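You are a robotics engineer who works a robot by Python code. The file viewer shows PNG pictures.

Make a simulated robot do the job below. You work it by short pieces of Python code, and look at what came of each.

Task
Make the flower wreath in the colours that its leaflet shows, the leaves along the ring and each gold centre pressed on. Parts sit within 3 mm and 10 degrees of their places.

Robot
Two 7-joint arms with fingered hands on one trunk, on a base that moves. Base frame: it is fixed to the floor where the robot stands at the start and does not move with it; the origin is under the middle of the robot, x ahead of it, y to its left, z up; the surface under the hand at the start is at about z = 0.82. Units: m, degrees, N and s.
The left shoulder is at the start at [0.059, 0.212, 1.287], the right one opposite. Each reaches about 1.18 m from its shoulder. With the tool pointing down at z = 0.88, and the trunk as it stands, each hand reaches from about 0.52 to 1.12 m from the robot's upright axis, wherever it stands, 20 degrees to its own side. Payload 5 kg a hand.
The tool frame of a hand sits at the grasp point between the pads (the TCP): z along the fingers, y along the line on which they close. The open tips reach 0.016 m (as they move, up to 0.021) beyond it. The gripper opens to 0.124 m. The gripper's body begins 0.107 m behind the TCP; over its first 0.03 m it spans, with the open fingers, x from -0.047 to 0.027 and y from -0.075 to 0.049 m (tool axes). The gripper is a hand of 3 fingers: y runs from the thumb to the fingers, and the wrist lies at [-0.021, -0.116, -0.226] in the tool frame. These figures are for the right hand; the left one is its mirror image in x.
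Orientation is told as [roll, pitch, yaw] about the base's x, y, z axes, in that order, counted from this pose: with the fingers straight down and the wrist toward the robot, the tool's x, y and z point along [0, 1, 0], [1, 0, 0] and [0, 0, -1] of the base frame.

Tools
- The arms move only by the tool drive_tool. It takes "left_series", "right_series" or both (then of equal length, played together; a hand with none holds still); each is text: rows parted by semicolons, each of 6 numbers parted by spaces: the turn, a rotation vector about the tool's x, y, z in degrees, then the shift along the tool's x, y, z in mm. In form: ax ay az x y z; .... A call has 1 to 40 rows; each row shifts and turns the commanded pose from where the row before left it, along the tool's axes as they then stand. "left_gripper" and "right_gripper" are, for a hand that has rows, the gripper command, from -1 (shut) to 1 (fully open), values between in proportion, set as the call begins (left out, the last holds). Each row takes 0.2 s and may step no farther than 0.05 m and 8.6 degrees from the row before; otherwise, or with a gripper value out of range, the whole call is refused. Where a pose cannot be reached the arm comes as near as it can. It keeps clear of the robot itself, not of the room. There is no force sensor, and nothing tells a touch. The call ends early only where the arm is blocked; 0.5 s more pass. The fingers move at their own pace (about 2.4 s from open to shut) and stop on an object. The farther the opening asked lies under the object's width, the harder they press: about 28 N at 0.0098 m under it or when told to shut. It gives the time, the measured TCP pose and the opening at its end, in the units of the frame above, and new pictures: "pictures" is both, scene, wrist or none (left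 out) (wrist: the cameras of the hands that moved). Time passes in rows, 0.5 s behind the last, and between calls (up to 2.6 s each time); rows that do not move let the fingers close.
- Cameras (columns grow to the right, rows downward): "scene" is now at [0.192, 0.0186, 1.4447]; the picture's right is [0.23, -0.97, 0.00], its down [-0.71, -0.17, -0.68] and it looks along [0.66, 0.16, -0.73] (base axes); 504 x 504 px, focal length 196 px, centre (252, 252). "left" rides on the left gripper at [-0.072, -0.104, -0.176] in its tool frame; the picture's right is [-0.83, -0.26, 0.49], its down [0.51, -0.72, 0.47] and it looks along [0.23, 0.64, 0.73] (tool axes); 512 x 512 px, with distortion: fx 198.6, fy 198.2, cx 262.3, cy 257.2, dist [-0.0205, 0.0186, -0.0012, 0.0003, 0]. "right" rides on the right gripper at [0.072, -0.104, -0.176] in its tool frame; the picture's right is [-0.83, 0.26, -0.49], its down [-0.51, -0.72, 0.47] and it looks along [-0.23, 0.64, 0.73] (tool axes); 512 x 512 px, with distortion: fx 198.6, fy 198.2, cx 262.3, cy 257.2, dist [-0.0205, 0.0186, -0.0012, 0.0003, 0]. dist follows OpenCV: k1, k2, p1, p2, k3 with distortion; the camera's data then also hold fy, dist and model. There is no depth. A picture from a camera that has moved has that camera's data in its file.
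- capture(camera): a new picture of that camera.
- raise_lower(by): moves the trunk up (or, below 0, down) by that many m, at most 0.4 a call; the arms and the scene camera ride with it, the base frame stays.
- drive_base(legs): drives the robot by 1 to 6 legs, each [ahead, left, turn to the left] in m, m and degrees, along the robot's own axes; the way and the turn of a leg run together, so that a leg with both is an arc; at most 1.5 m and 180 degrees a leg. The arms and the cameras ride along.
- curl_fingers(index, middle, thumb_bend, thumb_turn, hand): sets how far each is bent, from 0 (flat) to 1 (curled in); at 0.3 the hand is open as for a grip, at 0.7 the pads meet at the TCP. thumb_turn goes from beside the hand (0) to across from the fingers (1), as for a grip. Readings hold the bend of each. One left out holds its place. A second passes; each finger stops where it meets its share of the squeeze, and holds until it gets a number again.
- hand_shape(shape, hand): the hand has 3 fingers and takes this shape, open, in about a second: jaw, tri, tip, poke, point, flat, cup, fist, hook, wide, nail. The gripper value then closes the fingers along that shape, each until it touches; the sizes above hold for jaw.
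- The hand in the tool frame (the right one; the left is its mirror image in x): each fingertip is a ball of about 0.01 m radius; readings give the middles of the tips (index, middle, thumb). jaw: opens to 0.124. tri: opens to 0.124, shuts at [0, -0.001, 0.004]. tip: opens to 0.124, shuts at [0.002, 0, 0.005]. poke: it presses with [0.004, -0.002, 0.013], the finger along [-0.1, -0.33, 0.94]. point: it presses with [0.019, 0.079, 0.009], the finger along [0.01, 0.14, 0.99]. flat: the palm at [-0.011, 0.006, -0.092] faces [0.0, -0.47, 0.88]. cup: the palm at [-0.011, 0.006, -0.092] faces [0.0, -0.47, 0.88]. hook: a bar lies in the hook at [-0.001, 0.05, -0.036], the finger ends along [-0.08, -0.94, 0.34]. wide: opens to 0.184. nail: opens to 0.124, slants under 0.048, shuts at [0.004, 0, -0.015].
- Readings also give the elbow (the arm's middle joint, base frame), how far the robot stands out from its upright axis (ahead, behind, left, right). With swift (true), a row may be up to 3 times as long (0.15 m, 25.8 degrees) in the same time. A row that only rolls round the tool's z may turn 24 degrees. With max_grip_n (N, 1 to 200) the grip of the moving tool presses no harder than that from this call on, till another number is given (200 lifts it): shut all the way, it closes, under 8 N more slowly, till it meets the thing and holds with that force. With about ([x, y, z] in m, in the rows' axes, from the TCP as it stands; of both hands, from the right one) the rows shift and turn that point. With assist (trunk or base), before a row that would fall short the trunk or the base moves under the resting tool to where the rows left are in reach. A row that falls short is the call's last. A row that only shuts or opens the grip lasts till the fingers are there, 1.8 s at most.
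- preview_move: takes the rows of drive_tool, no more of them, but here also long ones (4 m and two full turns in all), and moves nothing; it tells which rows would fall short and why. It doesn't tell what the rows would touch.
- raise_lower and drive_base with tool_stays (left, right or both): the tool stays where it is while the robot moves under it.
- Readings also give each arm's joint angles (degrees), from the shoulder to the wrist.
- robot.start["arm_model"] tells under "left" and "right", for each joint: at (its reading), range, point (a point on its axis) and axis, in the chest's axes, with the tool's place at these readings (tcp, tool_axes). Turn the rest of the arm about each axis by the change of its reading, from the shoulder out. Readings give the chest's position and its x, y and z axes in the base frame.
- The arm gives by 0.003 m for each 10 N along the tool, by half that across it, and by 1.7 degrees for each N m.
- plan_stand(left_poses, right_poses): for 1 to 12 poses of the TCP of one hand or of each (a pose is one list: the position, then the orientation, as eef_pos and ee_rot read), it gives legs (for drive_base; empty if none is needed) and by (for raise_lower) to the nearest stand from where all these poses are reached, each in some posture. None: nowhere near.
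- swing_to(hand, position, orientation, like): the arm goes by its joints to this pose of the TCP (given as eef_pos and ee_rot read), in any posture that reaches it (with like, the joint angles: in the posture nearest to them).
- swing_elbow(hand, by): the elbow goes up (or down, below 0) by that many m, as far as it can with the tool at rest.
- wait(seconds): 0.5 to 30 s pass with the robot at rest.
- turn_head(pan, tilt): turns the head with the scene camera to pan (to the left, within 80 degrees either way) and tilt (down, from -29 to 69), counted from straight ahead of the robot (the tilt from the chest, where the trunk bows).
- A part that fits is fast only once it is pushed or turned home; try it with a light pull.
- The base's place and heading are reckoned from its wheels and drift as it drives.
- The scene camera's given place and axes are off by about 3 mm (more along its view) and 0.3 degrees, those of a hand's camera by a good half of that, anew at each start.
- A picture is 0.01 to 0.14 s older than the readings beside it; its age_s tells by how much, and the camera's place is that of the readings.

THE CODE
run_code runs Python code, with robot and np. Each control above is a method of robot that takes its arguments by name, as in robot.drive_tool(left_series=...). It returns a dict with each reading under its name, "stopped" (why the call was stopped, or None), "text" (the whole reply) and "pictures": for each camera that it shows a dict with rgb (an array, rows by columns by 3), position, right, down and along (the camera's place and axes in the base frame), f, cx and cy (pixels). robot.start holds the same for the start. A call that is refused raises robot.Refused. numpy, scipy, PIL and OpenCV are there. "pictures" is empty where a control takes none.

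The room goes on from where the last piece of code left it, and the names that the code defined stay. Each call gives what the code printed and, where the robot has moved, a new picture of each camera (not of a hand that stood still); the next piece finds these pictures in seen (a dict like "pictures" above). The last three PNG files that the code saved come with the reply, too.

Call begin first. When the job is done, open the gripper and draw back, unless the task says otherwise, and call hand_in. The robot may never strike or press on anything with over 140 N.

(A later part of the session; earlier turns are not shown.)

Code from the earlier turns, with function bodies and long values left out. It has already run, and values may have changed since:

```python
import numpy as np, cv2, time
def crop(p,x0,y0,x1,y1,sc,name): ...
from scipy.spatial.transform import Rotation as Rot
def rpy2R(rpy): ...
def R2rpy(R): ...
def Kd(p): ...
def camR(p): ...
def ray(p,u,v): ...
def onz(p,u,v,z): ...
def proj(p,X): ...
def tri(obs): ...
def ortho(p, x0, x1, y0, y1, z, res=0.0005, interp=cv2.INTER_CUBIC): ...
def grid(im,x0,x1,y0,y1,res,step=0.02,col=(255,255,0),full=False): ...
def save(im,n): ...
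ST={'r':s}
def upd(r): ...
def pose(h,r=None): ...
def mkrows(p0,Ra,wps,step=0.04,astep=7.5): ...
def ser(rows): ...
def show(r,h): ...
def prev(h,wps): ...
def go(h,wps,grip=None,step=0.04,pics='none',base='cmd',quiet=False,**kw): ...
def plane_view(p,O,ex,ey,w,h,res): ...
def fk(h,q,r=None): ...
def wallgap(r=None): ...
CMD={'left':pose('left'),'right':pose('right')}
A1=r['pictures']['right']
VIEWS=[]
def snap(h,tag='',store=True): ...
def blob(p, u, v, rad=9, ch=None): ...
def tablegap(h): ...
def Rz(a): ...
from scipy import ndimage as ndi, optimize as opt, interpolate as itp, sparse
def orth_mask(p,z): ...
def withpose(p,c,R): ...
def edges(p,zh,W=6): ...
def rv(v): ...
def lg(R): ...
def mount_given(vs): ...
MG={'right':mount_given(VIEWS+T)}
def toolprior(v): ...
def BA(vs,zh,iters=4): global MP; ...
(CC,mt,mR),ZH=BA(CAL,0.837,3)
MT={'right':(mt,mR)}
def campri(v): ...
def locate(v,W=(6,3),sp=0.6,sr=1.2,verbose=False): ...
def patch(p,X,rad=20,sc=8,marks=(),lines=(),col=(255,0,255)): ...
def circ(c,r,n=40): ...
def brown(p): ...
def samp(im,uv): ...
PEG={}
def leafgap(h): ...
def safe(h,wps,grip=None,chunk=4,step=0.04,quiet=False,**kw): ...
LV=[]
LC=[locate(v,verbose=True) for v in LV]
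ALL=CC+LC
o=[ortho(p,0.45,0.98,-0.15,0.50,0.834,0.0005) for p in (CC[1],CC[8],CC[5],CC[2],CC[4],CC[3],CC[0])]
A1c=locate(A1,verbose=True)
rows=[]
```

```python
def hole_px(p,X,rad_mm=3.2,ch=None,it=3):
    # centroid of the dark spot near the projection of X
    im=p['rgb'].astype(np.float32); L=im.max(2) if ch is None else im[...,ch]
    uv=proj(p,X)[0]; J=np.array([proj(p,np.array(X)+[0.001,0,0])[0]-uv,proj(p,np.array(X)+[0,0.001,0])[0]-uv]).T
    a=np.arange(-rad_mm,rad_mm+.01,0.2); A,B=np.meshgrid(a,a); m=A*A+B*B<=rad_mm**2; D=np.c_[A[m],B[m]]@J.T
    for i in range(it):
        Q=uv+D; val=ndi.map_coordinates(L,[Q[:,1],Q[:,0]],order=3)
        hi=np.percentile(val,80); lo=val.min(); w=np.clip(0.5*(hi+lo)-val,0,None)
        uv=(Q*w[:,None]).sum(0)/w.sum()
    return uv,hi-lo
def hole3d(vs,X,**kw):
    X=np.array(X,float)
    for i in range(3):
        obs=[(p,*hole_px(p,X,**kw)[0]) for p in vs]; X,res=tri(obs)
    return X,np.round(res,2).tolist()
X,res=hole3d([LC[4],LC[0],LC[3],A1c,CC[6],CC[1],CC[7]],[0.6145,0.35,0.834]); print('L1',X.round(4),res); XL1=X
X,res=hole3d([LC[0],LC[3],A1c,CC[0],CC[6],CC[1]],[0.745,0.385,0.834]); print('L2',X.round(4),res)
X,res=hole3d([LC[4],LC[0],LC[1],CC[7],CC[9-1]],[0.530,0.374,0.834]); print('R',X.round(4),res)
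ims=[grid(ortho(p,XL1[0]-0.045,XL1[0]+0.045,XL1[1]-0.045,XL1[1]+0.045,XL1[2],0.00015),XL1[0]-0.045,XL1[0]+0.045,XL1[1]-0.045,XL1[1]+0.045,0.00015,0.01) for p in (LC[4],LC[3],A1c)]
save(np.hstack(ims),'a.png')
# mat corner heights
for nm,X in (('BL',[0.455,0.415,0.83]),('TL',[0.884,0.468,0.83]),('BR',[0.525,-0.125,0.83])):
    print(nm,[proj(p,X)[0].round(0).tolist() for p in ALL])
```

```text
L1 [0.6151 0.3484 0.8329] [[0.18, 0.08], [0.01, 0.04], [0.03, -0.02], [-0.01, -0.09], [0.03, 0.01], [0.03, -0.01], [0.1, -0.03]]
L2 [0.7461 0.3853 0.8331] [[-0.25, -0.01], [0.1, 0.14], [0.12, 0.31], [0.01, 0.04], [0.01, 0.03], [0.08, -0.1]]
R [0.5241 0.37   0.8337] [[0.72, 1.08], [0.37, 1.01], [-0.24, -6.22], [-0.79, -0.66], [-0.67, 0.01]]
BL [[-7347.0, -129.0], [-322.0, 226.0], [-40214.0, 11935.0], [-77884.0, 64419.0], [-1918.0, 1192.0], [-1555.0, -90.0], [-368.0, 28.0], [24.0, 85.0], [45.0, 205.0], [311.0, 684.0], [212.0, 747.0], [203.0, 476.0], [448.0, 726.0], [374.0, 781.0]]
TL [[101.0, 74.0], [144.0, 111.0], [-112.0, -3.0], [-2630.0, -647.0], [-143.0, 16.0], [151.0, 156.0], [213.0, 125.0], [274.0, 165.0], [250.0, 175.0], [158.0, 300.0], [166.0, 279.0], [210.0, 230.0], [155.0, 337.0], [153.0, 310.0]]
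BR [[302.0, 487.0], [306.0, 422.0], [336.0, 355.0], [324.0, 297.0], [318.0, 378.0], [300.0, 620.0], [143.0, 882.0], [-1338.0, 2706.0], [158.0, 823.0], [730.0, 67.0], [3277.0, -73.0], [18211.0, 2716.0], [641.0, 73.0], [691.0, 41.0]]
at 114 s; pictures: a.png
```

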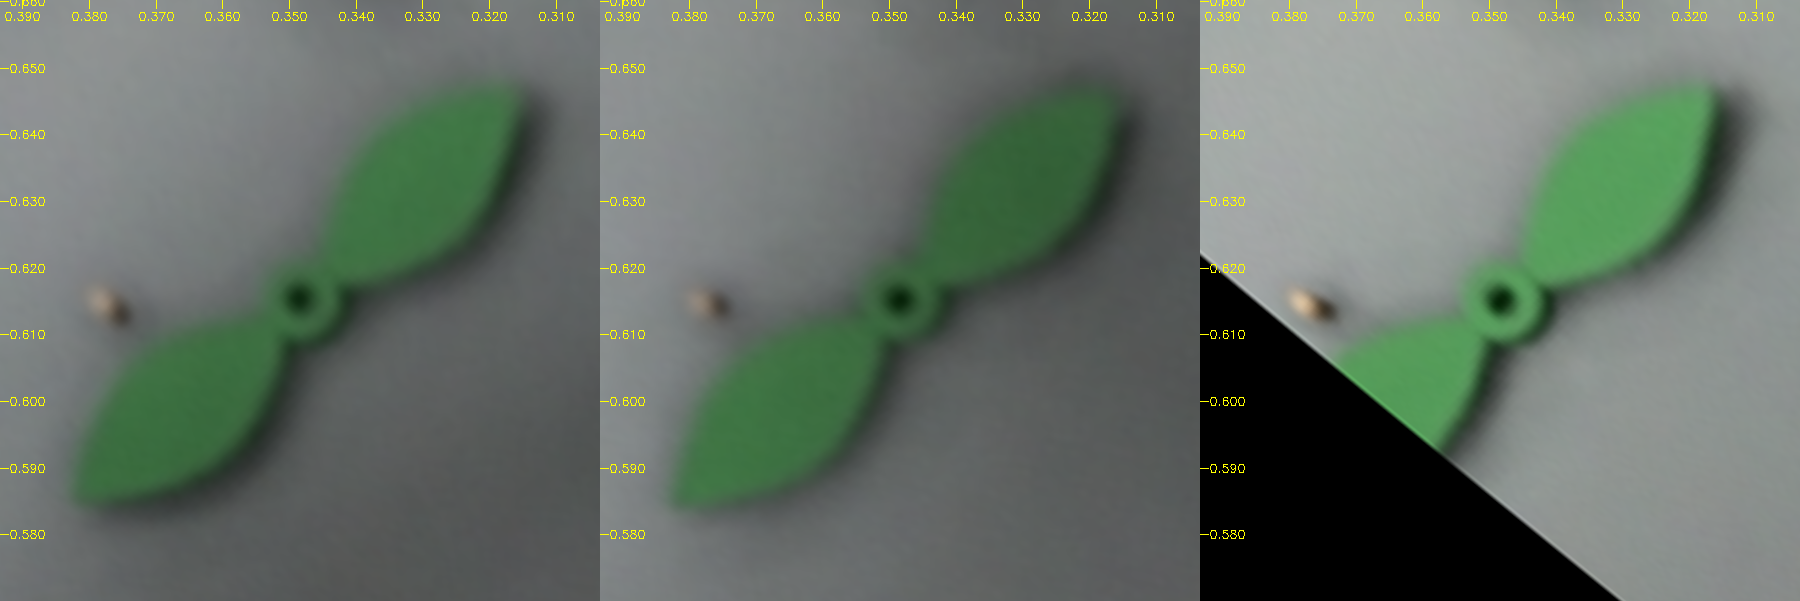

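```python
# mat height from its front edge and left edge in several views
def edge_line(p,z,a,b):
    a=np.array(a);b=np.array(b);t=(b-a)/np.linalg.norm(b-a);n=np.array([-t[1],t[0]])
    ss=np.arange(-0.012,0.012,0.0002);P=a+np.linspace(0,1,30)[:,None,None]*(b-a)+ss[None,:,None]*n
    uv=proj(p,np.c_[P.reshape(-1,2),np.full(P.size//2,z)])
    if uv.min()<3 or uv.max()>508: return None
    im=p['rgb'].astype(np.float32); f=im[...,2]/(im.sum(2)+1)
    pr=ndi.map_coordinates(f,[uv[:,1],uv[:,0]],order=1).reshape(30,-1).mean(0)
    g=np.abs(ndi.gaussian_filter1d(pr,4,order=1)); j=g.argmax(); r=np.r_[(a+b)/2,z]-p['position']
    return round(ss[j]*1000,2), round((r[:2]@n)/-r[2],2)
for a,b in (([0.490,0.15],[0.484,0.20]),([0.506,0.02],[0.500,0.07])):
    E=[e for e in (edge_line(p,0.830,a,b) for p in ALL) if e]; print(E); E=np.array(E); print(np.polyfit(E[:,1],E[:,0],1))
safe('right',[([0.62,0.08,0.97],[0,0,25])],grip=-0.65); upd(robot.wait(seconds=1))
l=locate(snap('left'),verbose=True); q=locate(snap('right'),verbose=True)
ft=np.array(ST['r']['right_fingertips']); print(ft)
W=lambda q,x:q['TP']+np.array(x)@q['TR'].T
mk=[W(q,f) for f in ft[[0,2]]]+[q['TP']]
save(np.hstack([patch(l,W(q,[0,0,-0.02]),60,7,marks=mk),patch(q,W(q,[0,0,-0.015]),35,12,marks=mk)]),'a.png')
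```

```text
[(np.float64(-1.4), np.float64(-0.08)), (np.float64(-1.8), np.float64(0.04)), (np.float64(-2.0), np.float64(0.17)), (np.float64(-2.4), np.float64(0.36)), (np.float64(-2.6), np.float64(0.25)), (np.float64(-2.2), np.float64(0.2))]
[-2.55750274 -1.66599124]
[(np.float64(-1.8), np.float64(0.13)), (np.float64(-1.0), np.float64(-0.09)), (np.float64(7.4), np.float64(0.04)), (np.float64(9.8), np.float64(0.17)), (np.float64(-2.0), np.float64(0.36)), (np.float64(-2.2), np.float64(0.25))]
[-7.35120643  2.75367292]
right at [0.6214, 0.0806, 0.971] [-0.1, 0.0, 24.8] op 0.0194 j [48.1, 22.8, -5.8, 115.5, 31.9, -98.5, 2.2] gaps 0.152 0.142 0.377
locate left 310 0.043 [-0.1  0.2 -0.2  0.3 -0.  -0.1] TCP [639.15 281.4  899.24]
locate right 320 0.056 [-0.2  0.5 -0.5 -0.2  0.5 -0.7] TCP [621.43  80.49 970.7 ]
[[ 0.0048  0.0203 -0.0143]
 [-0.0134 -0.0041 -0.0578]
 [ 0.0031 -0.0221 -0.0175]]
at 116 s; pictures: scene, right, a.png
```

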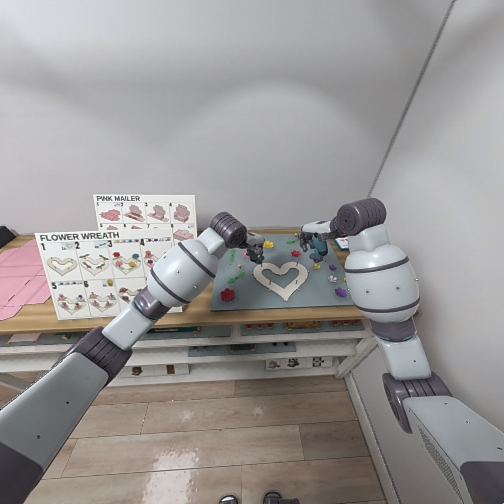

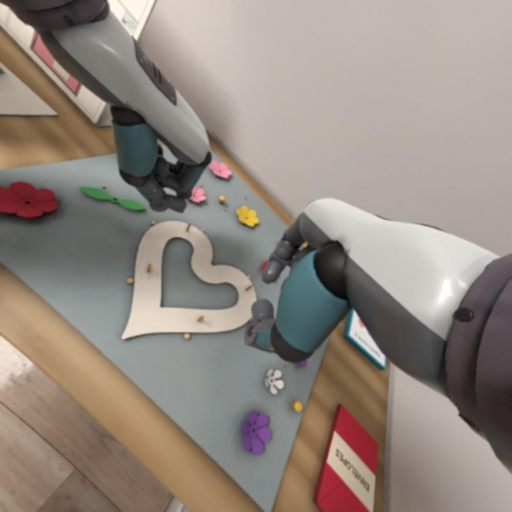

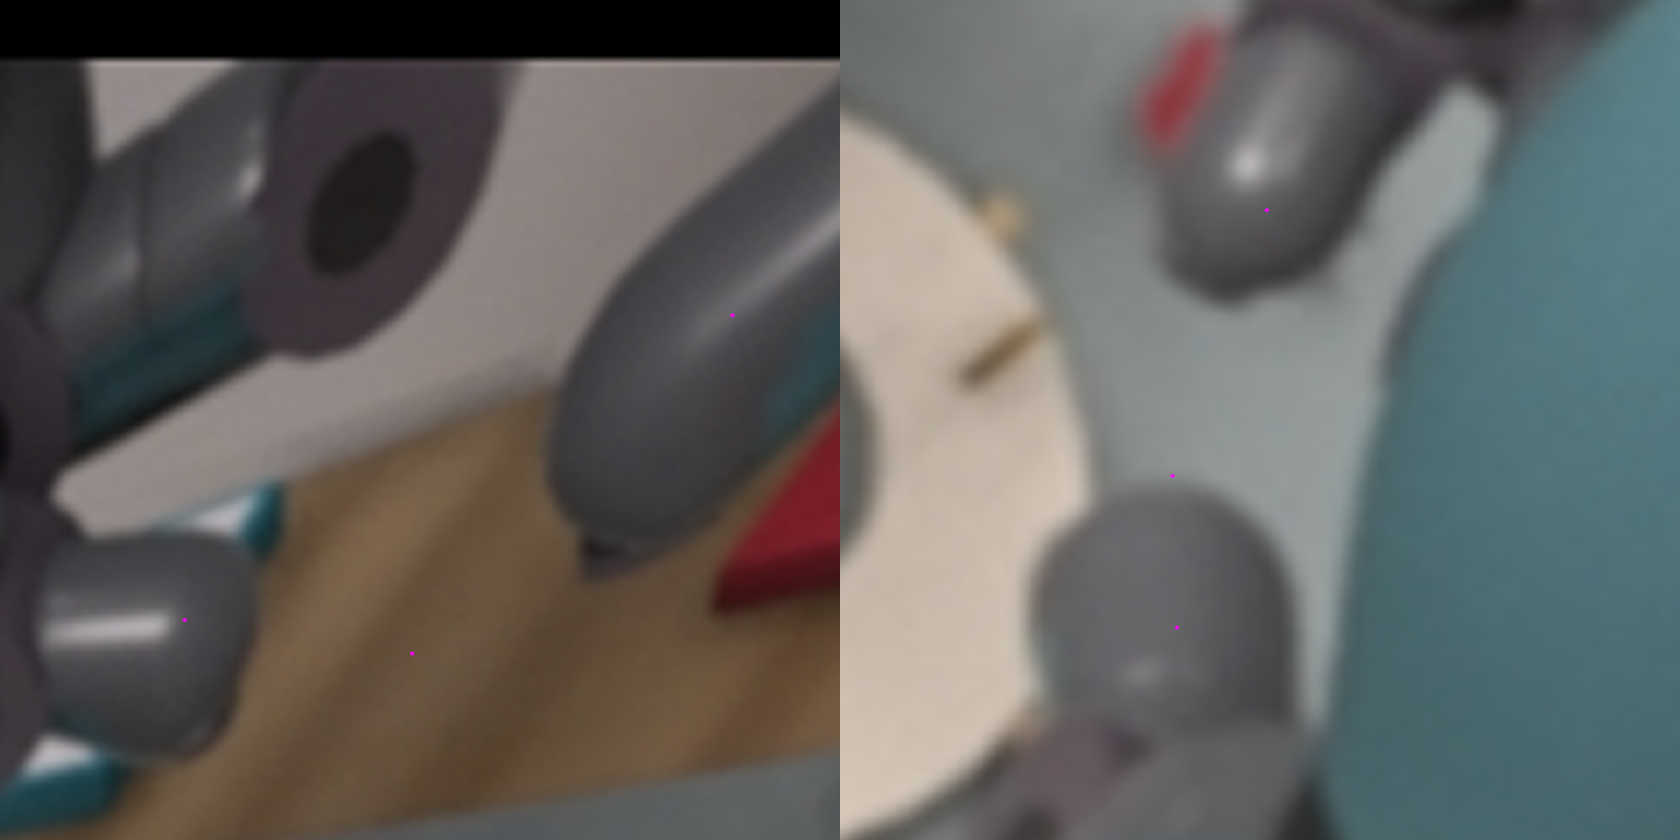

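```python
def toolview(p,q,x=0.004,yr=(-0.05,0.05),zr=(-0.05,0.02),res=0.0001,axis='x'):
    ys=np.arange(yr[1],yr[0],-res); zs=np.arange(zr[0],zr[1],res); Z,Y=np.meshgrid(zs,ys,indexing='ij')
    P=np.c_[np.full(Y.size,x),Y.ravel(),Z.ravel()] if axis=='x' else np.c_[Y.ravel(),np.full(Y.size,x),Z.ravel()]
    uv=proj(p,W(q,P)).reshape(Y.shape+(2,)).astype(np.float32); im=cv2.remap(p['rgb'],uv[...,0],uv[...,1],cv2.INTER_CUBIC)
    for z in np.arange(zr[0],zr[1],0.01):
        r=int(round((z-zr[0])/res)); cv2.line(im,(0,r),(im.shape[1],r),(255,255,0),1); cv2.putText(im,'%d'%round(z*1000),(2,r+12),0,0.45,(255,255,0),1)
    for y in np.arange(yr[0],yr[1],0.01):
        c=int(round((yr[1]-y)/res)); cv2.line(im,(c,0),(c,im.shape[0]),(255,255,0),1); cv2.putText(im,'%d'%round(y*1000),(c+2,24),0,0.45,(255,255,0),1)
    return im
print('left cam in right tool frame',(q['TR'].T@(l['position']-q['TP'])).round(3))
a=toolview(l,q)
safe('right',[([0.63,0.10,0.96],[-20,-8,25])],grip=-0.65); upd(robot.wait(seconds=1))
l=locate(snap('left'),verbose=True); q=locate(snap('right'),verbose=True)
print('left cam in right tool frame',(q['TR'].T@(l['position']-q['TP'])).round(3),ST['r']['right_fingertips'])
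save(np.hstack([a,toolview(l,q)]),'a.png')
```

```text
left cam in right tool frame [ 0.205 -0.02  -0.102]
right at [0.6292, 0.1013, 0.9615] [-20.4, -7.8, 24.9] op 0.0214 j [45.4, 24.2, -17.5, 121.4, 10.2, -89.9, 1.7] gaps 0.145 0.146 0.343
locate left 310 0.045 [-0.1  0.2 -0.3  0.2 -0.1 -0.2] TCP [639.14 281.4  899.21]
locate right 327 0.056 [ 1.   0.1  0.  -0.3 -0.5  1. ] TCP [630.21 101.64 960.97]
left cam in right tool frame [ 0.138 -0.02  -0.174] [[0.0048, 0.0203, -0.0143], [-0.0134, -0.0041, -0.0578], [0.0031, -0.0221, -0.0175]]
at 118 s; pictures: scene, right, a.png
```

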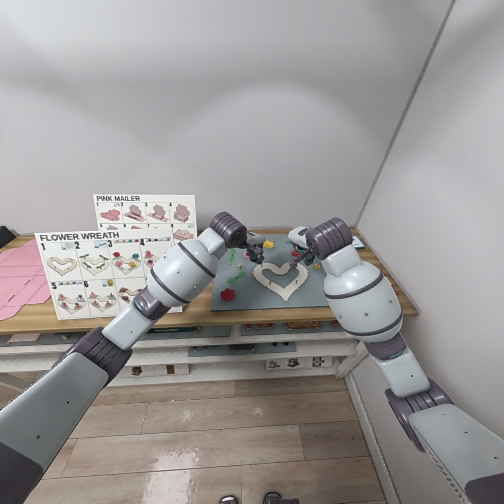

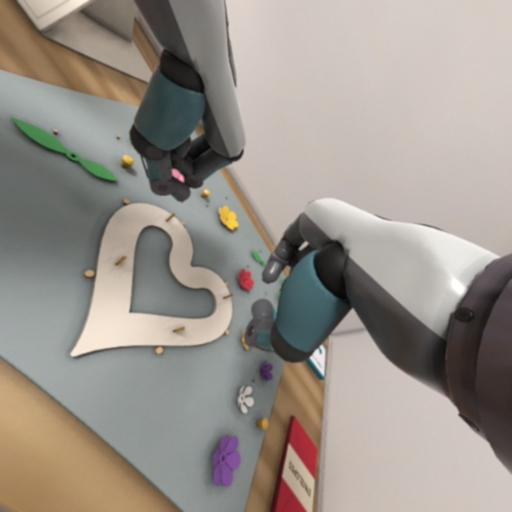

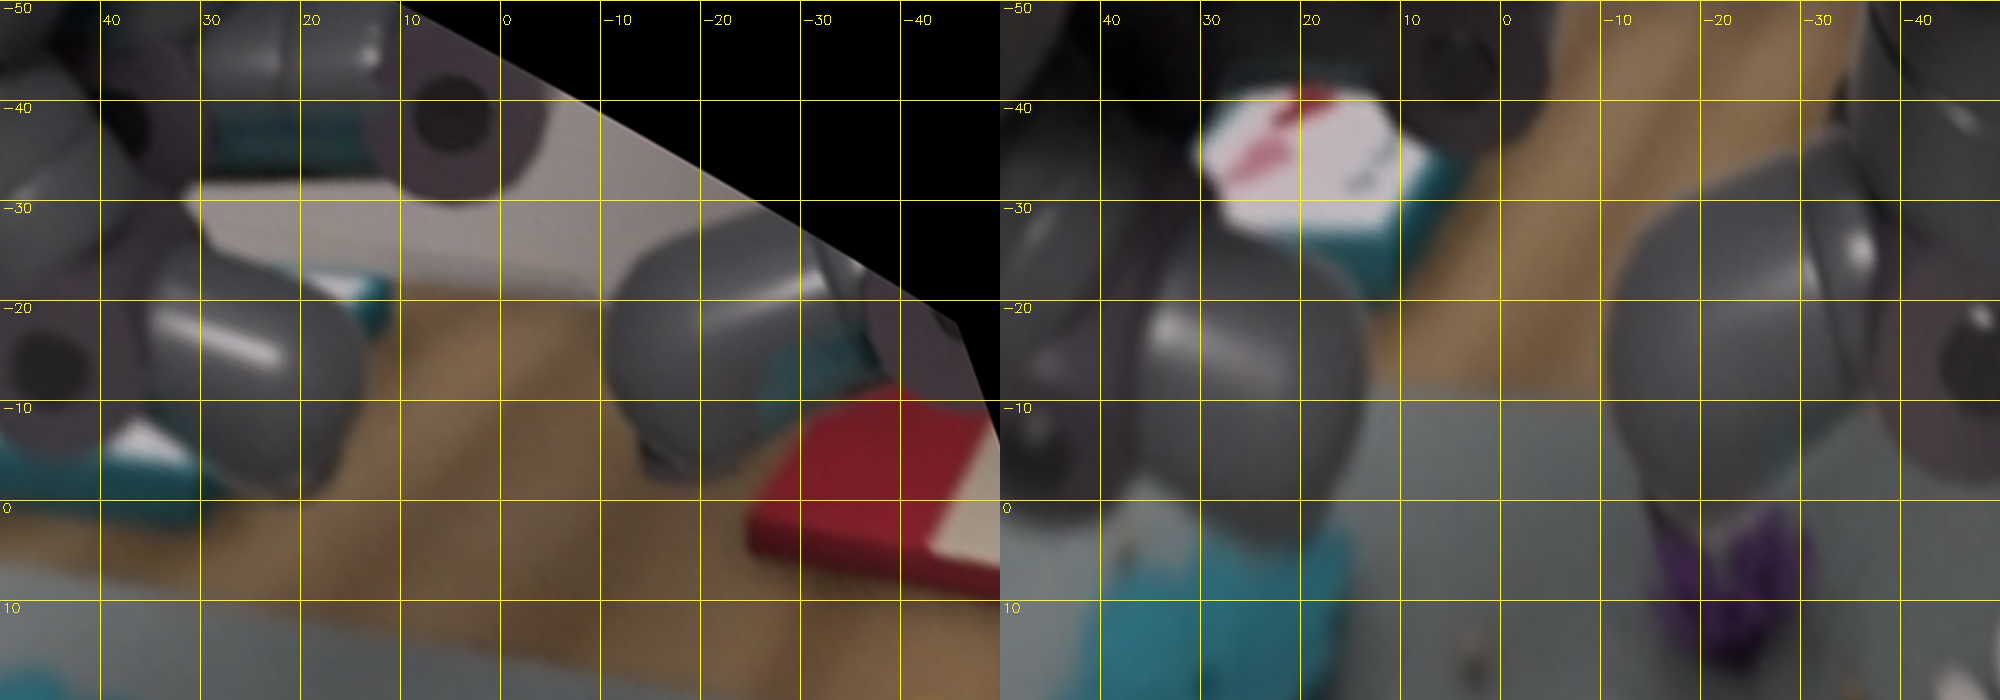

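```python
safe('right',[([0.58,0.06,0.92],[0,0,7])],grip=-0.5)
safe('right',[([0.555,0.03,0.87],[0,0,7]),([0.555,0.03,0.838],[0,0,7],0.01)]); upd(robot.wait(seconds=0.6))
for z in np.arange(0.832,0.8215,-0.001):
    r=go('right',[([0.555,0.03,z],None)],quiet=True); r=upd(robot.wait(seconds=0.5)); q=locate(snap('right',store=False))
    ft=np.array(r['right_fingertips'])
    print('%.1f'%(z*1000),'TCP',(q['TP']*1000).round(2),'dz %.2f'%((q['TP'][2]-z)*1000),R2rpy(q['TR']).round(2),q['n'],ft[0],ft[2],r['right_opening'])
    if q['TP'][2]-z>0.003: break
l=locate(snap('left'))
save(np.hstack([toolview(l,q,res=0.000125),patch(q,W(q,[0,0,-0.015]),35,8)]),'a.png')
safe('right',[([0.555,0.03,0.88],None,0.01)])
```

```text
right at [0.5798, 0.0601, 0.9208] [-0.1, -0.3, 6.8] op 0.0298 j [38.3, 20.1, -4.3, 122.5, 16.9, -98.0, 14.3] gaps 0.169 0.15 0.385
right at [0.5548, 0.0304, 0.8367] [-0.4, -0.2, 6.8] op 0.0299 j [28.1, 21.3, -1.9, 121.4, 16.6, -87.5, 12.4] gaps 0.158 0.125 0.41
832.0 TCP [555.87  30.52 833.5 ] dz 1.50 [-0.24 -0.25  6.8 ] 322 [ 0.0041  0.0241 -0.014 ] [ 0.003  -0.026  -0.0167] 0.0299
831.0 TCP [556.01  30.43 832.44] dz 1.44 [-0.24 -0.29  6.85] 321 [ 0.0041  0.0241 -0.014 ] [ 0.003  -0.026  -0.0167] 0.0299
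830.0 TCP [555.94  30.48 831.5 ] dz 1.50 [-0.25 -0.28  6.83] 321 [ 0.0041  0.0241 -0.014 ] [ 0.003  -0.026  -0.0167] 0.0299
829.0 TCP [555.91  30.4  830.68] dz 1.68 [-0.24 -0.22  6.83] 321 [ 0.0041  0.0241 -0.014 ] [ 0.003  -0.026  -0.0167] 0.0299
828.0 TCP [555.86  30.41 829.66] dz 1.66 [-0.24 -0.22  6.83] 322 [ 0.0041  0.0241 -0.014 ] [ 0.003  -0.026  -0.0167] 0.0299
827.0 TCP [555.9   30.4  828.65] dz 1.65 [-0.23 -0.21  6.84] 320 [ 0.0041  0.0241 -0.014 ] [ 0.003  -0.026  -0.0167] 0.0299
826.0 TCP [555.98  30.38 827.61] dz 1.61 [-0.23 -0.24  6.85] 320 [ 0.0041  0.0241 -0.014 ] [ 0.003  -0.026  -0.0167] 0.0299
825.0 TCP [555.87  30.43 826.61] dz 1.61 [-0.23 -0.23  6.81] 321 [ 0.0041  0.0241 -0.014 ] [ 0.003  -0.026  -0.0167] 0.0299
824.0 TCP [555.81  30.45 825.96] dz 1.96 [-0.24 -0.25  6.84] 321 [ 0.0037  0.0258 -0.0141] [ 0.003  -0.026  -0.0167] 0.0306
823.0 TCP [555.78  30.46 825.61] dz 2.61 [-0.22 -0.32  6.82] 321 [ 0.0034  0.0261 -0.0153] [ 0.003  -0.026  -0.0167] 0.0311
822.0 TCP [555.87  30.54 824.98] dz 2.98 [-0.22 -0.49  6.77] 318 [ 0.0034  0.0261 -0.0153] [ 0.003  -0.026  -0.0167] 0.0312
right at [0.5555, 0.0303, 0.8805] [-0.3, -0.2, 7.0] op 0.0309 j [31.3, 21.5, -1.1, 123.9, 17.9, -93.0, 12.6] gaps 0.156 0.149 0.411
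at 134 s; pictures: scene, right, a.png
```

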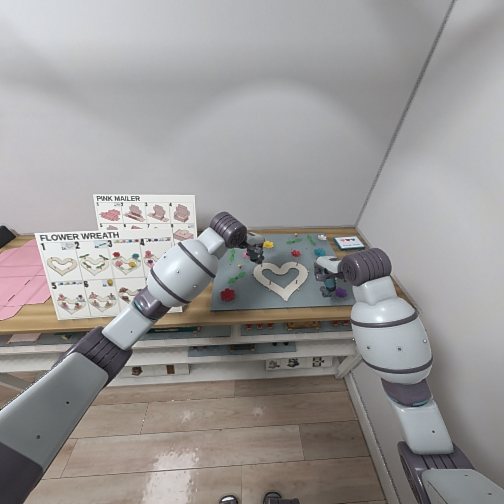

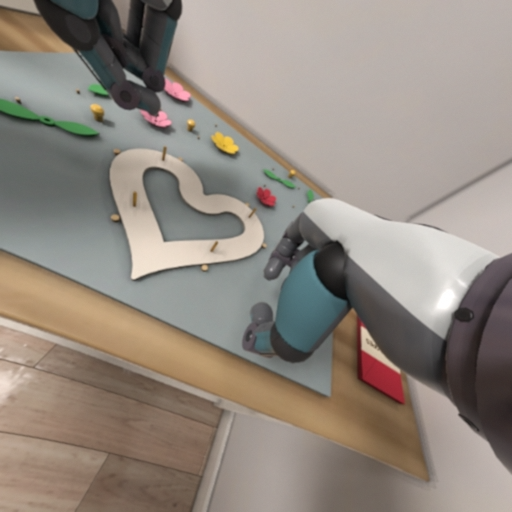

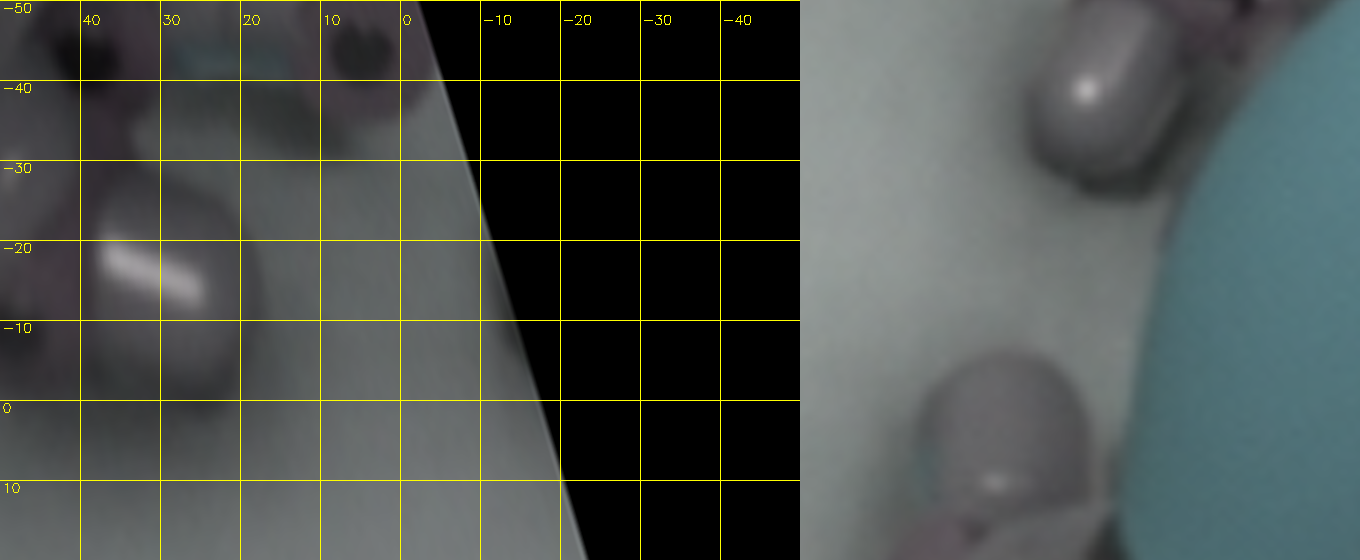

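```python
def greenness(p):
    im=p['rgb'].astype(np.float32); return ((im[...,1]-0.5*(im[...,0]+im[...,2]))/(im.sum(2)/3+25)).astype(np.float32)
# symmetrised leaf outline
a0=np.radians(-46.5); e1=np.array([np.cos(a0),np.sin(a0),0]); e2=np.array([-np.sin(a0),np.cos(a0),0])
aa=np.arange(-50,50.01,0.2); bb=np.arange(-14,14.01,0.2); B,A=np.meshgrid(bb,aa,indexing='ij')
acc=[]
for p in (LC[4],LC[3],LC[0]):
    uv=proj(p,XL1+A.reshape(-1,1)*e1*1e-3+B.reshape(-1,1)*e2*1e-3)
    acc.append(ndi.map_coordinates(greenness(p),[uv[:,1],uv[:,0]],order=1).reshape(A.shape))
G=np.mean(acc,0); G=(G+G[::-1]+G[:,::-1]+G[::-1,::-1])/4; lev=G[70,375]/2
hw=[(round(a,1),round(float((G[70:,i]>lev).sum()*0.2-0.1),1)) for i,a in enumerate(aa) if a>=-0.01 and i%10==0]; print(lev,hw)
wa=np.array([a for a in aa if a>-0.01]); wb=ndi.gaussian_filter1d(np.array([np.clip((G[70:,i]-lev)/(0.3*lev)*0.5+0.5,0,1).sum()*0.2-0.1 for i,a in enumerate(aa) if a>-0.01]),3)
LP=[];LN=[]
for a in np.arange(11,44,1.5):
    w=np.interp(a,wa,wb); d=(np.interp(a+1,wa,wb)-np.interp(a-1,wa,wb))/2; n=np.array([-d,1])/np.hypot(d,1)
    for sx in (1,-1):
        for sy in (1,-1): LP.append([sx*a,sy*w,0]); LN.append([sx*n[0],sy*n[1],0])
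for t in np.radians([60,75,90,105,120,240,255,270,285,300]):
    LP.append([5.8*np.cos(t),5.8*np.sin(t),0]); LN.append([np.cos(t),np.sin(t),0])
LP=np.array(LP)*1e-3;LN=np.array(LN)
def edge_search(F,uv,n,W,lo,hi_min):
    ss=np.arange(-W-2.5,W+2.51,0.25); Q=uv[:,None]+ss[None,:,None]*n[:,None]
    pr=cv2.remap(F,Q[...,0].astype(np.float32),Q[...,1].astype(np.float32),cv2.INTER_CUBIC)
    G=-ndi.gaussian_filter1d(pr,2.5,axis=1,order=1); out=[]
    for i in range(len(uv)):
        if not(6<uv[i,0]<506 and 6<uv[i,1]<506): continue
        j=10+np.argmax(G[i,10:-10])
        if j<=10 or j>=len(ss)-11 or pr[i,j-9]<hi_min or pr[i,j+9]>lo: continue
        d=0.5*(G[i,j-1]-G[i,j+1])/(G[i,j-1]-2*G[i,j]+G[i,j+1]-1e-9)
        out.append((i,*(uv[i]+n[i]*(ss[j]+0.25*d)),*n[i]))
    return np.array(out).reshape(-1,5)
def fit_leaf(vs,X,R,free=(0,1,2,3,4,5),Ws=(7,4,2,2)):
    X=np.array(X,float); Fs=[greenness(p) for p in vs]; free=list(free)
    for Wd in Ws:
        E=[]
        for p,F in zip(vs,Fs):
            P=X+LP@R.T; N=LN@R.T; Tn=np.cross(R[:,2],N); uv=proj(p,P); t=proj(p,P+1e-3*Tn)-uv; t/=np.linalg.norm(t,axis=1)[:,None]
            n=np.c_[t[:,1],-t[:,0]]; n*=np.sign(((proj(p,P+1e-3*N)-uv)*n).sum(1))[:,None]
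            E.append(edge_search(F,uv,n,Wd,0.17,0.25))
        def mk(y):
            x=np.zeros(6); x[free]=y; return X+x[:3]*1e-3,rv(np.radians(x[3:]))@R
        def f(y):
            X1,R1=mk(y); return np.concatenate([((proj(p,X1+LP[e[:,0].astype(int)]@R1.T)-e[:,1:3])*e[:,3:5]).sum(1) for p,e in zip(vs,E) if len(e)]+[y*0.05])
        y=opt.least_squares(f,np.zeros(len(free)),loss='cauchy',f_scale=0.4 if Wd<4 else 2).x; med=np.median(np.abs(f(y))); X,R=mk(y)
    print('leaf',(X*1000).round(2),'rpy',Rot.from_matrix(R).as_euler('xyz',degrees=True).round(1),[len(e) for e in E],round(med,2))
    return X,R
LEAF={}
LEAF[1]=fit_leaf([LC[4],LC[3],A1c,CC[6]],XL1,Rz(-46.5))
LEAF[2]=fit_leaf([LC[0],LC[3],A1c,CC[0]],[0.7461,0.3853,0.833],Rz(3))
LEAF[3]=fit_leaf([LC[4],LC[3],CC[2],CC[4],CC[3]],[0.866,0.095,0.833],Rz(-61.5),free=(0,1,5),Ws=(3,2,2))
LEAF[4]=fit_leaf([LC[4],LC[3],CC[2],CC[4],CC[3]],[0.883,0.008,0.833],Rz(13.7),free=(0,1,5),Ws=(3,2,2))
for P,o in (([0.7461,0.3853,0.826],[0,0,93]),([0.883,0.008,0.826],[0,0,-76])):
    prev('right',[(np.array(P)+[0,0,0.06],o),(P,o)])
```

```text
0.24013536 [(np.float64(0.0), 5.9), (np.float64(2.0), 5.7), (np.float64(4.0), 4.9), (np.float64(6.0), 4.3), (np.float64(8.0), 4.5), (np.float64(10.0), 5.5), (np.float64(12.0), 6.7), (np.float64(14.0), 7.7), (np.float64(16.0), 8.5), (np.float64(18.0), 9.1), (np.float64(20.0), 9.7), (np.float64(22.0), 10.1), (np.float64(24.0), 10.1), (np.float64(26.0), 10.1), (np.float64(28.0), 9.9), (np.float64(30.0), 9.3), (np.float64(32.0), 8.7), (np.float64(34.0), 7.9), (np.float64(36.0), 6.9), (np.float64(38.0), 5.9), (np.float64(40.0), 4.7), (np.float64(42.0), 3.1), (np.float64(44.0), -0.1), (np.float64(46.0), -0.1), (np.float64(48.0), -0.1), (np.float64(50.0), -0.1)]
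leaf [615.4  348.07 832.35] rpy [  2.8  -0.8 -47.3] [98, 98, 68, 98] 0.18
leaf [745.43 383.97 833.67] rpy [4.9 0.6 2.1] [59, 97, 98, 98] 0.23
leaf [868.92  94.33 833.  ] rpy [  0.   0. -65.] [98, 98, 98, 98, 98] 0.25
leaf [884.61   5.94 833.  ] rpy [ 0.   0.  15.1] [98, 98, 98, 98, 97] 0.24
every row is in reach
right fingertips at the last pose, as now bent (base frame): [[0.741, 0.411, 0.84], [0.759, 0.382, 0.883], [0.744, 0.359, 0.843]]
every row is in reach
right fingertips at the last pose, as now bent (base frame): [[0.893, -0.016, 0.838], [0.869, 0.009, 0.882], [0.879, 0.034, 0.842]]
at 134 s; pictures: scene
```

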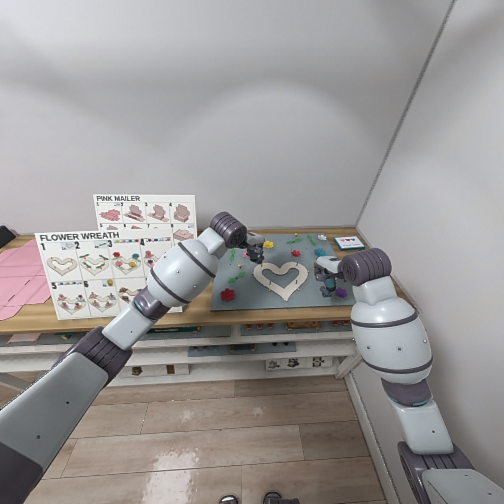

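```python
def greenness(p):
    im=(p['rgb'].astype(np.float32)/255)**1.0; g=im[...,1]-0.5*(im[...,0]+im[...,2])
    return (g*5).astype(np.float32)
a0=np.radians(-47.0); e1=np.array([np.cos(a0),np.sin(a0),0]); e2=np.array([-np.sin(a0),np.cos(a0),0])
acc=[]
for p in (LC[4],LC[3],LC[0]):
    uv=proj(p,XL1+A.reshape(-1,1)*e1*1e-3+B.reshape(-1,1)*e2*1e-3)
    acc.append(ndi.map_coordinates(greenness(p),[uv[:,1],uv[:,0]],order=1).reshape(A.shape))
G=np.mean(acc,0); G=(G+G[::-1]+G[:,::-1]+G[::-1,::-1])/4; lev=G[70,375]/2
wb=ndi.gaussian_filter1d(np.array([np.clip((G[70:,i]-lev)/(0.3*lev)*0.5+0.5,0,1).sum()*0.2-0.1 for i,a in enumerate(aa) if a>-0.01]),3)
print(lev,wb[::10].round(1))
LP=[];LN=[]
for a in np.arange(11,42,1.5):
    w=np.interp(a,wa,wb); d=(np.interp(a+1,wa,wb)-np.interp(a-1,wa,wb))/2; n=np.array([-d,1])/np.hypot(d,1)
    for sx in (1,-1):
        for sy in (1,-1): LP.append([sx*a,sy*w,0]); LN.append([sx*n[0],sy*n[1],0])
LP=np.array(LP)*1e-3;LN=np.array(LN)
def edge_search(F,uv,n,W,lo,hi_min):
    ss=np.arange(-W-2.5,W+2.51,0.25); Q=uv[:,None]+ss[None,:,None]*n[:,None]
    pr=cv2.remap(F,Q[...,0].astype(np.float32),Q[...,1].astype(np.float32),cv2.INTER_CUBIC)
    G=-ndi.gaussian_filter1d(pr,3,axis=1,order=1); out=[]
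    for i in range(len(uv)):
        if not(6<uv[i,0]<506 and 6<uv[i,1]<506): continue
        j=10+np.argmax(G[i,10:-10])
        if j<=10 or j>=len(ss)-11 or pr[i,j-9]<hi_min or pr[i,j+9]>lo*pr[i,j-9]: continue
        d=0.5*(G[i,j-1]-G[i,j+1])/(G[i,j-1]-2*G[i,j]+G[i,j+1]-1e-9)
        out.append((i,*(uv[i]+n[i]*(ss[j]+0.25*d)),*n[i]))
    return np.array(out).reshape(-1,5)
def fit_leaf(vs,X,R,free=(0,1,2,3,4,5),Ws=(7,4,2,2)):
    X=np.array(X,float); Fs=[greenness(p) for p in vs]; free=list(free)
    for Wd in Ws:
        E=[]
        for p,F in zip(vs,Fs):
            P=X+LP@R.T; N=LN@R.T; Tn=np.cross(R[:,2],N); uv=proj(p,P); t=proj(p,P+1e-3*Tn)-uv; t/=np.linalg.norm(t,axis=1)[:,None]
            n=np.c_[t[:,1],-t[:,0]]; n*=np.sign(((proj(p,P+1e-3*N)-uv)*n).sum(1))[:,None]
            E.append(edge_search(F,uv,n,Wd,0.4,0.4))
        def mk(y):
            x=np.zeros(6); x[free]=y; return X+x[:3]*1e-3,rv(np.radians(x[3:]))@R
        def f(y):
            X1,R1=mk(y); return np.concatenate([((proj(p,X1+LP[e[:,0].astype(int)]@R1.T)-e[:,1:3])*e[:,3:5]).sum(1) for p,e in zip(vs,E) if len(e)]+[y*0.05])
        y=opt.least_squares(f,np.zeros(len(free)),loss='cauchy',f_scale=0.4 if Wd<4 else 2).x; med=np.median(np.abs(f(y))); X,R=mk(y)
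    print('leaf',(X*1000).round(2),'rpy',Rot.from_matrix(R).as_euler('xyz',degrees=True).round(1),[len(e) for e in E],round(med,2))
    return X,R
LEAF[1]=fit_leaf([LC[4],LC[3],A1c,CC[6]],XL1,Rz(-46.5))
LEAF[2]=fit_leaf([LC[0],LC[3],A1c,CC[0]],[0.7461,0.3853,0.833],Rz(3))
LEAF[3]=fit_leaf([LC[4],LC[3],CC[2],CC[4],CC[3]],[0.868,0.095,0.833],Rz(-64),free=(0,1,5),Ws=(3,2,2))
LEAF[4]=fit_leaf([LC[4],LC[3],CC[2],CC[4],CC[3]],[0.884,0.006,0.833],Rz(15),free=(0,1,5),Ws=(3,2,2))
```

```text
0.50367254 [ 5.5  5.4  4.5  3.8  4.3  5.4  6.5  7.5  8.3  9.   9.6  9.9 10.  10.
  9.7  9.3  8.7  7.8  6.9  5.8  4.6  3.1  0.9 -0.1 -0.1 -0.1]
leaf [615.31 348.55 833.07] rpy [ -0.3  -1.1 -47.4] [84, 84, 56, 84] 0.18
leaf [745.76 384.72 834.18] rpy [-0.5  1.3  2.6] [50, 84, 84, 84] 0.19
leaf [869.93  94.28 833.  ] rpy [  0.    0.  -65.2] [84, 84, 84, 84, 84] 0.21
leaf [885.7    5.59 833.  ] rpy [ 0.   0.  15.5] [84, 84, 84, 84, 84] 0.19
at 134 s; pictures: none, as the robot has not moved
```

```python
def rest(t=0.5): return upd(robot.wait(seconds=t))
def look(h='right',verbose=False): return locate(snap(h),verbose=verbose)
def gv(op): return op/0.062-1
PARKL=([0.46,0.50,1.17],[0,0,0]); OBSL=([0.64,0.28,0.90],[0,0,-25])
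def park_left(): safe('left',[([0.58,0.33,1.02],[0,0,-15]),([0.48,0.40,1.17],[0,0,0]),PARKL],chunk=3)
def obs_left(P=OBSL): safe('left',[([0.48,0.40,1.17],[0,0,0]),([0.58,0.32,1.02],[0,0,-15]),P],chunk=3)
PC=np.array([0.0048,0.001,0])
park_left()
yaw=-47.3+90; R=rpy2R([0,0,yaw]); tgt=np.r_[XL1[:2],0.825]-R@PC
safe('right',[([0.58,0.10,0.93],[0,0,15]),(np.r_[tgt[:2],0.92],R)],grip=gv(0.020))
safe('right',[(np.r_[tgt[:2],0.85],R,0.02)]); rest(0.8)
q=look(verbose=True)
X,Rl=fit_leaf([q],*LEAF[1],free=(0,1,5))
print('hub in tool',(q['TR'].T@(X-q['TP'])*1000).round(1),ST['r']['right_fingertips'])
save(patch(q,X,70,7,marks=[X,W(q,PC+[0,0,-0.004])]),'a.png')
```

```text
left at [0.4592, 0.4995, 1.1702] [0.2, -0.1, -0.1] op 0.0001 j [89.6, 57.2, -46.5, 133.0, 63.5, -97.1, 55.7] gaps 0.159 0.338 0.129
right at [0.6162, 0.3453, 0.9202] [-0.5, 0.2, 42.6] op 0.0198 j [57.1, 11.7, -30.6, 103.9, 28.5, -89.1, 4.1] gaps 0.252 0.093 0.119
right at [0.6167, 0.3436, 0.8503] [0.0, 0.3, 42.5] op 0.0198 j [52.6, 12.5, -31.6, 100.7, 26.9, -81.7, 2.3] gaps 0.25 0.072 0.121
locate right 179 0.073 [ 0.6 -1.6  0.1  0.9 -0.1  0.2] TCP [617.19 341.8  850.36]
leaf [615.31 348.55 833.07] rpy [ -0.3  -1.1 -47.4] [0] 0.0
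hub in tool [ 6.2  3.2 17.3] [[0.0052, 0.0196, -0.0139], [-0.0134, -0.0041, -0.0578], [0.0033, -0.0208, -0.0172]]
at 145 s; pictures: scene, right, left, a.png
```

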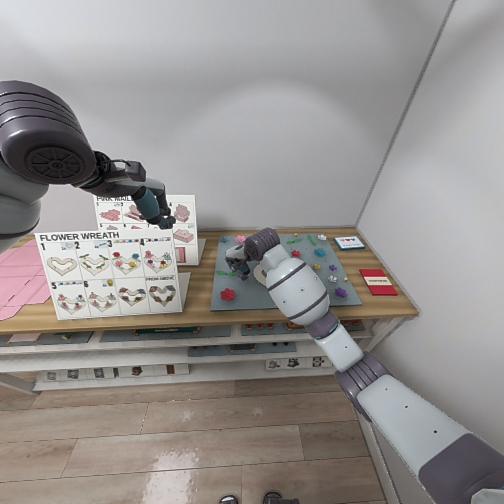

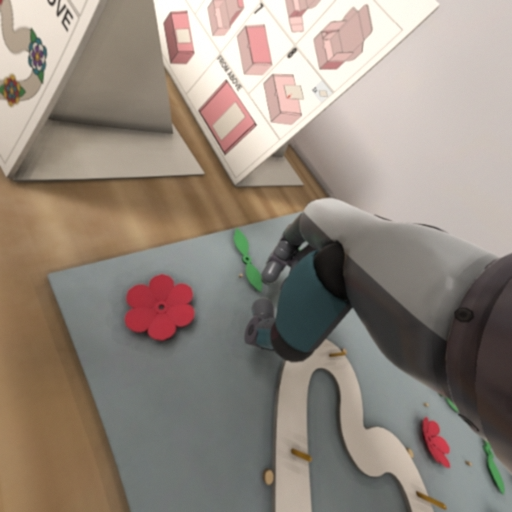

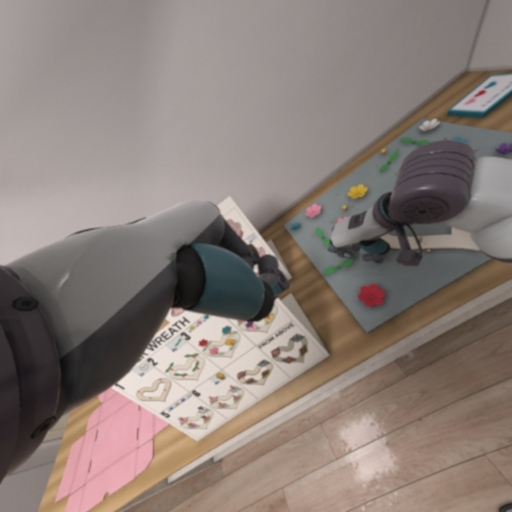

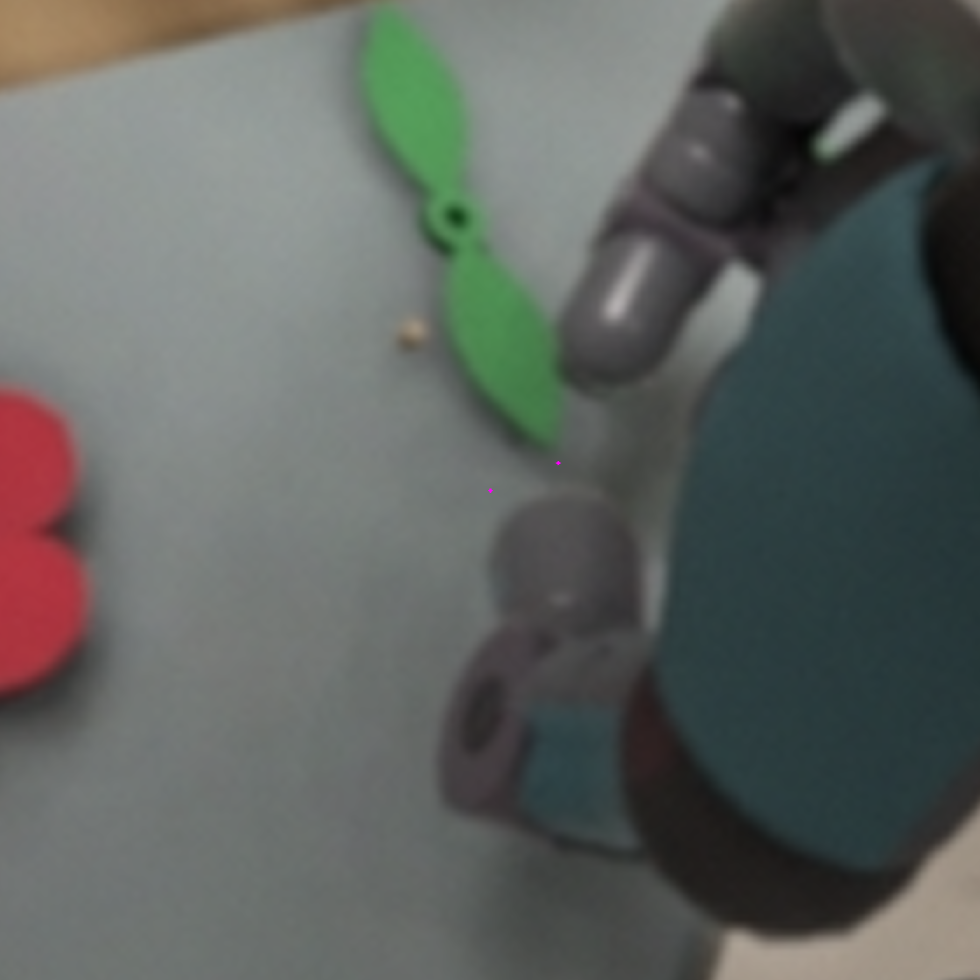

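```python
l=locate(snap('left'),verbose=True)
print(onz(q,161,306,0.834),onz(q,247,260,0.833),onz(q,241,276,0.832))
a=[grid(ortho(p,0.48,0.82,0.22,0.48,0.833,0.0005),0.48,0.82,0.22,0.48,0.0005,0.04) for p in (q,l,LC[4])]
save(np.hstack(a),'a.png')
```

```text
locate left 70 0.119 [ 0.1 -0.1  0.1 -0.1 -0.1  0.1] TCP [ 458.37  499.3  1171.18]
[0.52486111 0.37095897 0.834     ] [0.63214692 0.39404698 0.833     ] [0.61499197 0.37669077 0.832     ]
at 145 s; pictures: a.png
```

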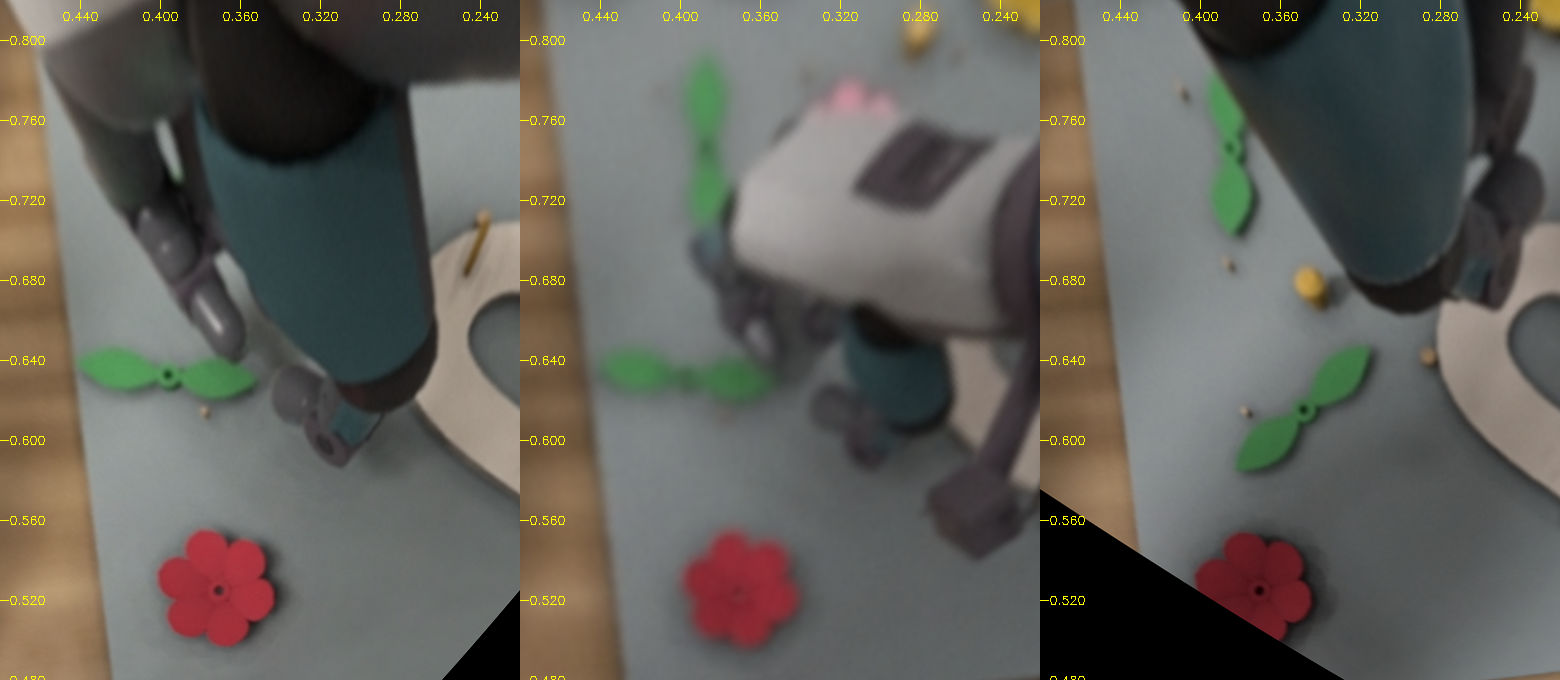

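```python
safe('right',[(CMD['right'][0]+[0,0,0.08],None,0.02)]); rest(0.8)
q2=look(verbose=True); l2=look('left')
print([(i,v['h'],v['tag']) for i,v in enumerate(VIEWS)][-12:])
vs=[locate(v) for v in VIEWS[-9:]]
a=[grid(ortho(p,0.48,0.82,0.22,0.48,0.833,0.0007),0.48,0.82,0.22,0.48,0.0007,0.04) for p in vs]+[grid(ortho(seen['scene'],0.48,0.82,0.22,0.48,0.833,0.0007),0.48,0.82,0.22,0.48,0.0007,0.04)]
save(np.vstack([np.hstack(a[:5]),np.hstack(a[5:])]),'a.png')
```

```text
right at [0.6169, 0.3443, 0.93] [0.0, 0.3, 42.5] op 0.0198 j [57.6, 11.7, -30.2, 104.3, 29.2, -89.9, 4.4] gaps 0.253 0.096 0.12
locate right 202 0.072 [ 1.2 -1.6 -0.2  1.  -0.4  0.2] TCP [618.34 341.74 929.33]
[(20, 'left', 'cal'), (21, 'left', 'cal'), (22, 'left', 'cal'), (23, 'left', ''), (24, 'right', ''), (25, 'left', ''), (26, 'right', ''), (27, 'left', ''), (28, 'right', ''), (29, 'left', ''), (30, 'right', ''), (31, 'left', '')]
at 147 s; pictures: scene, right, a.png
```

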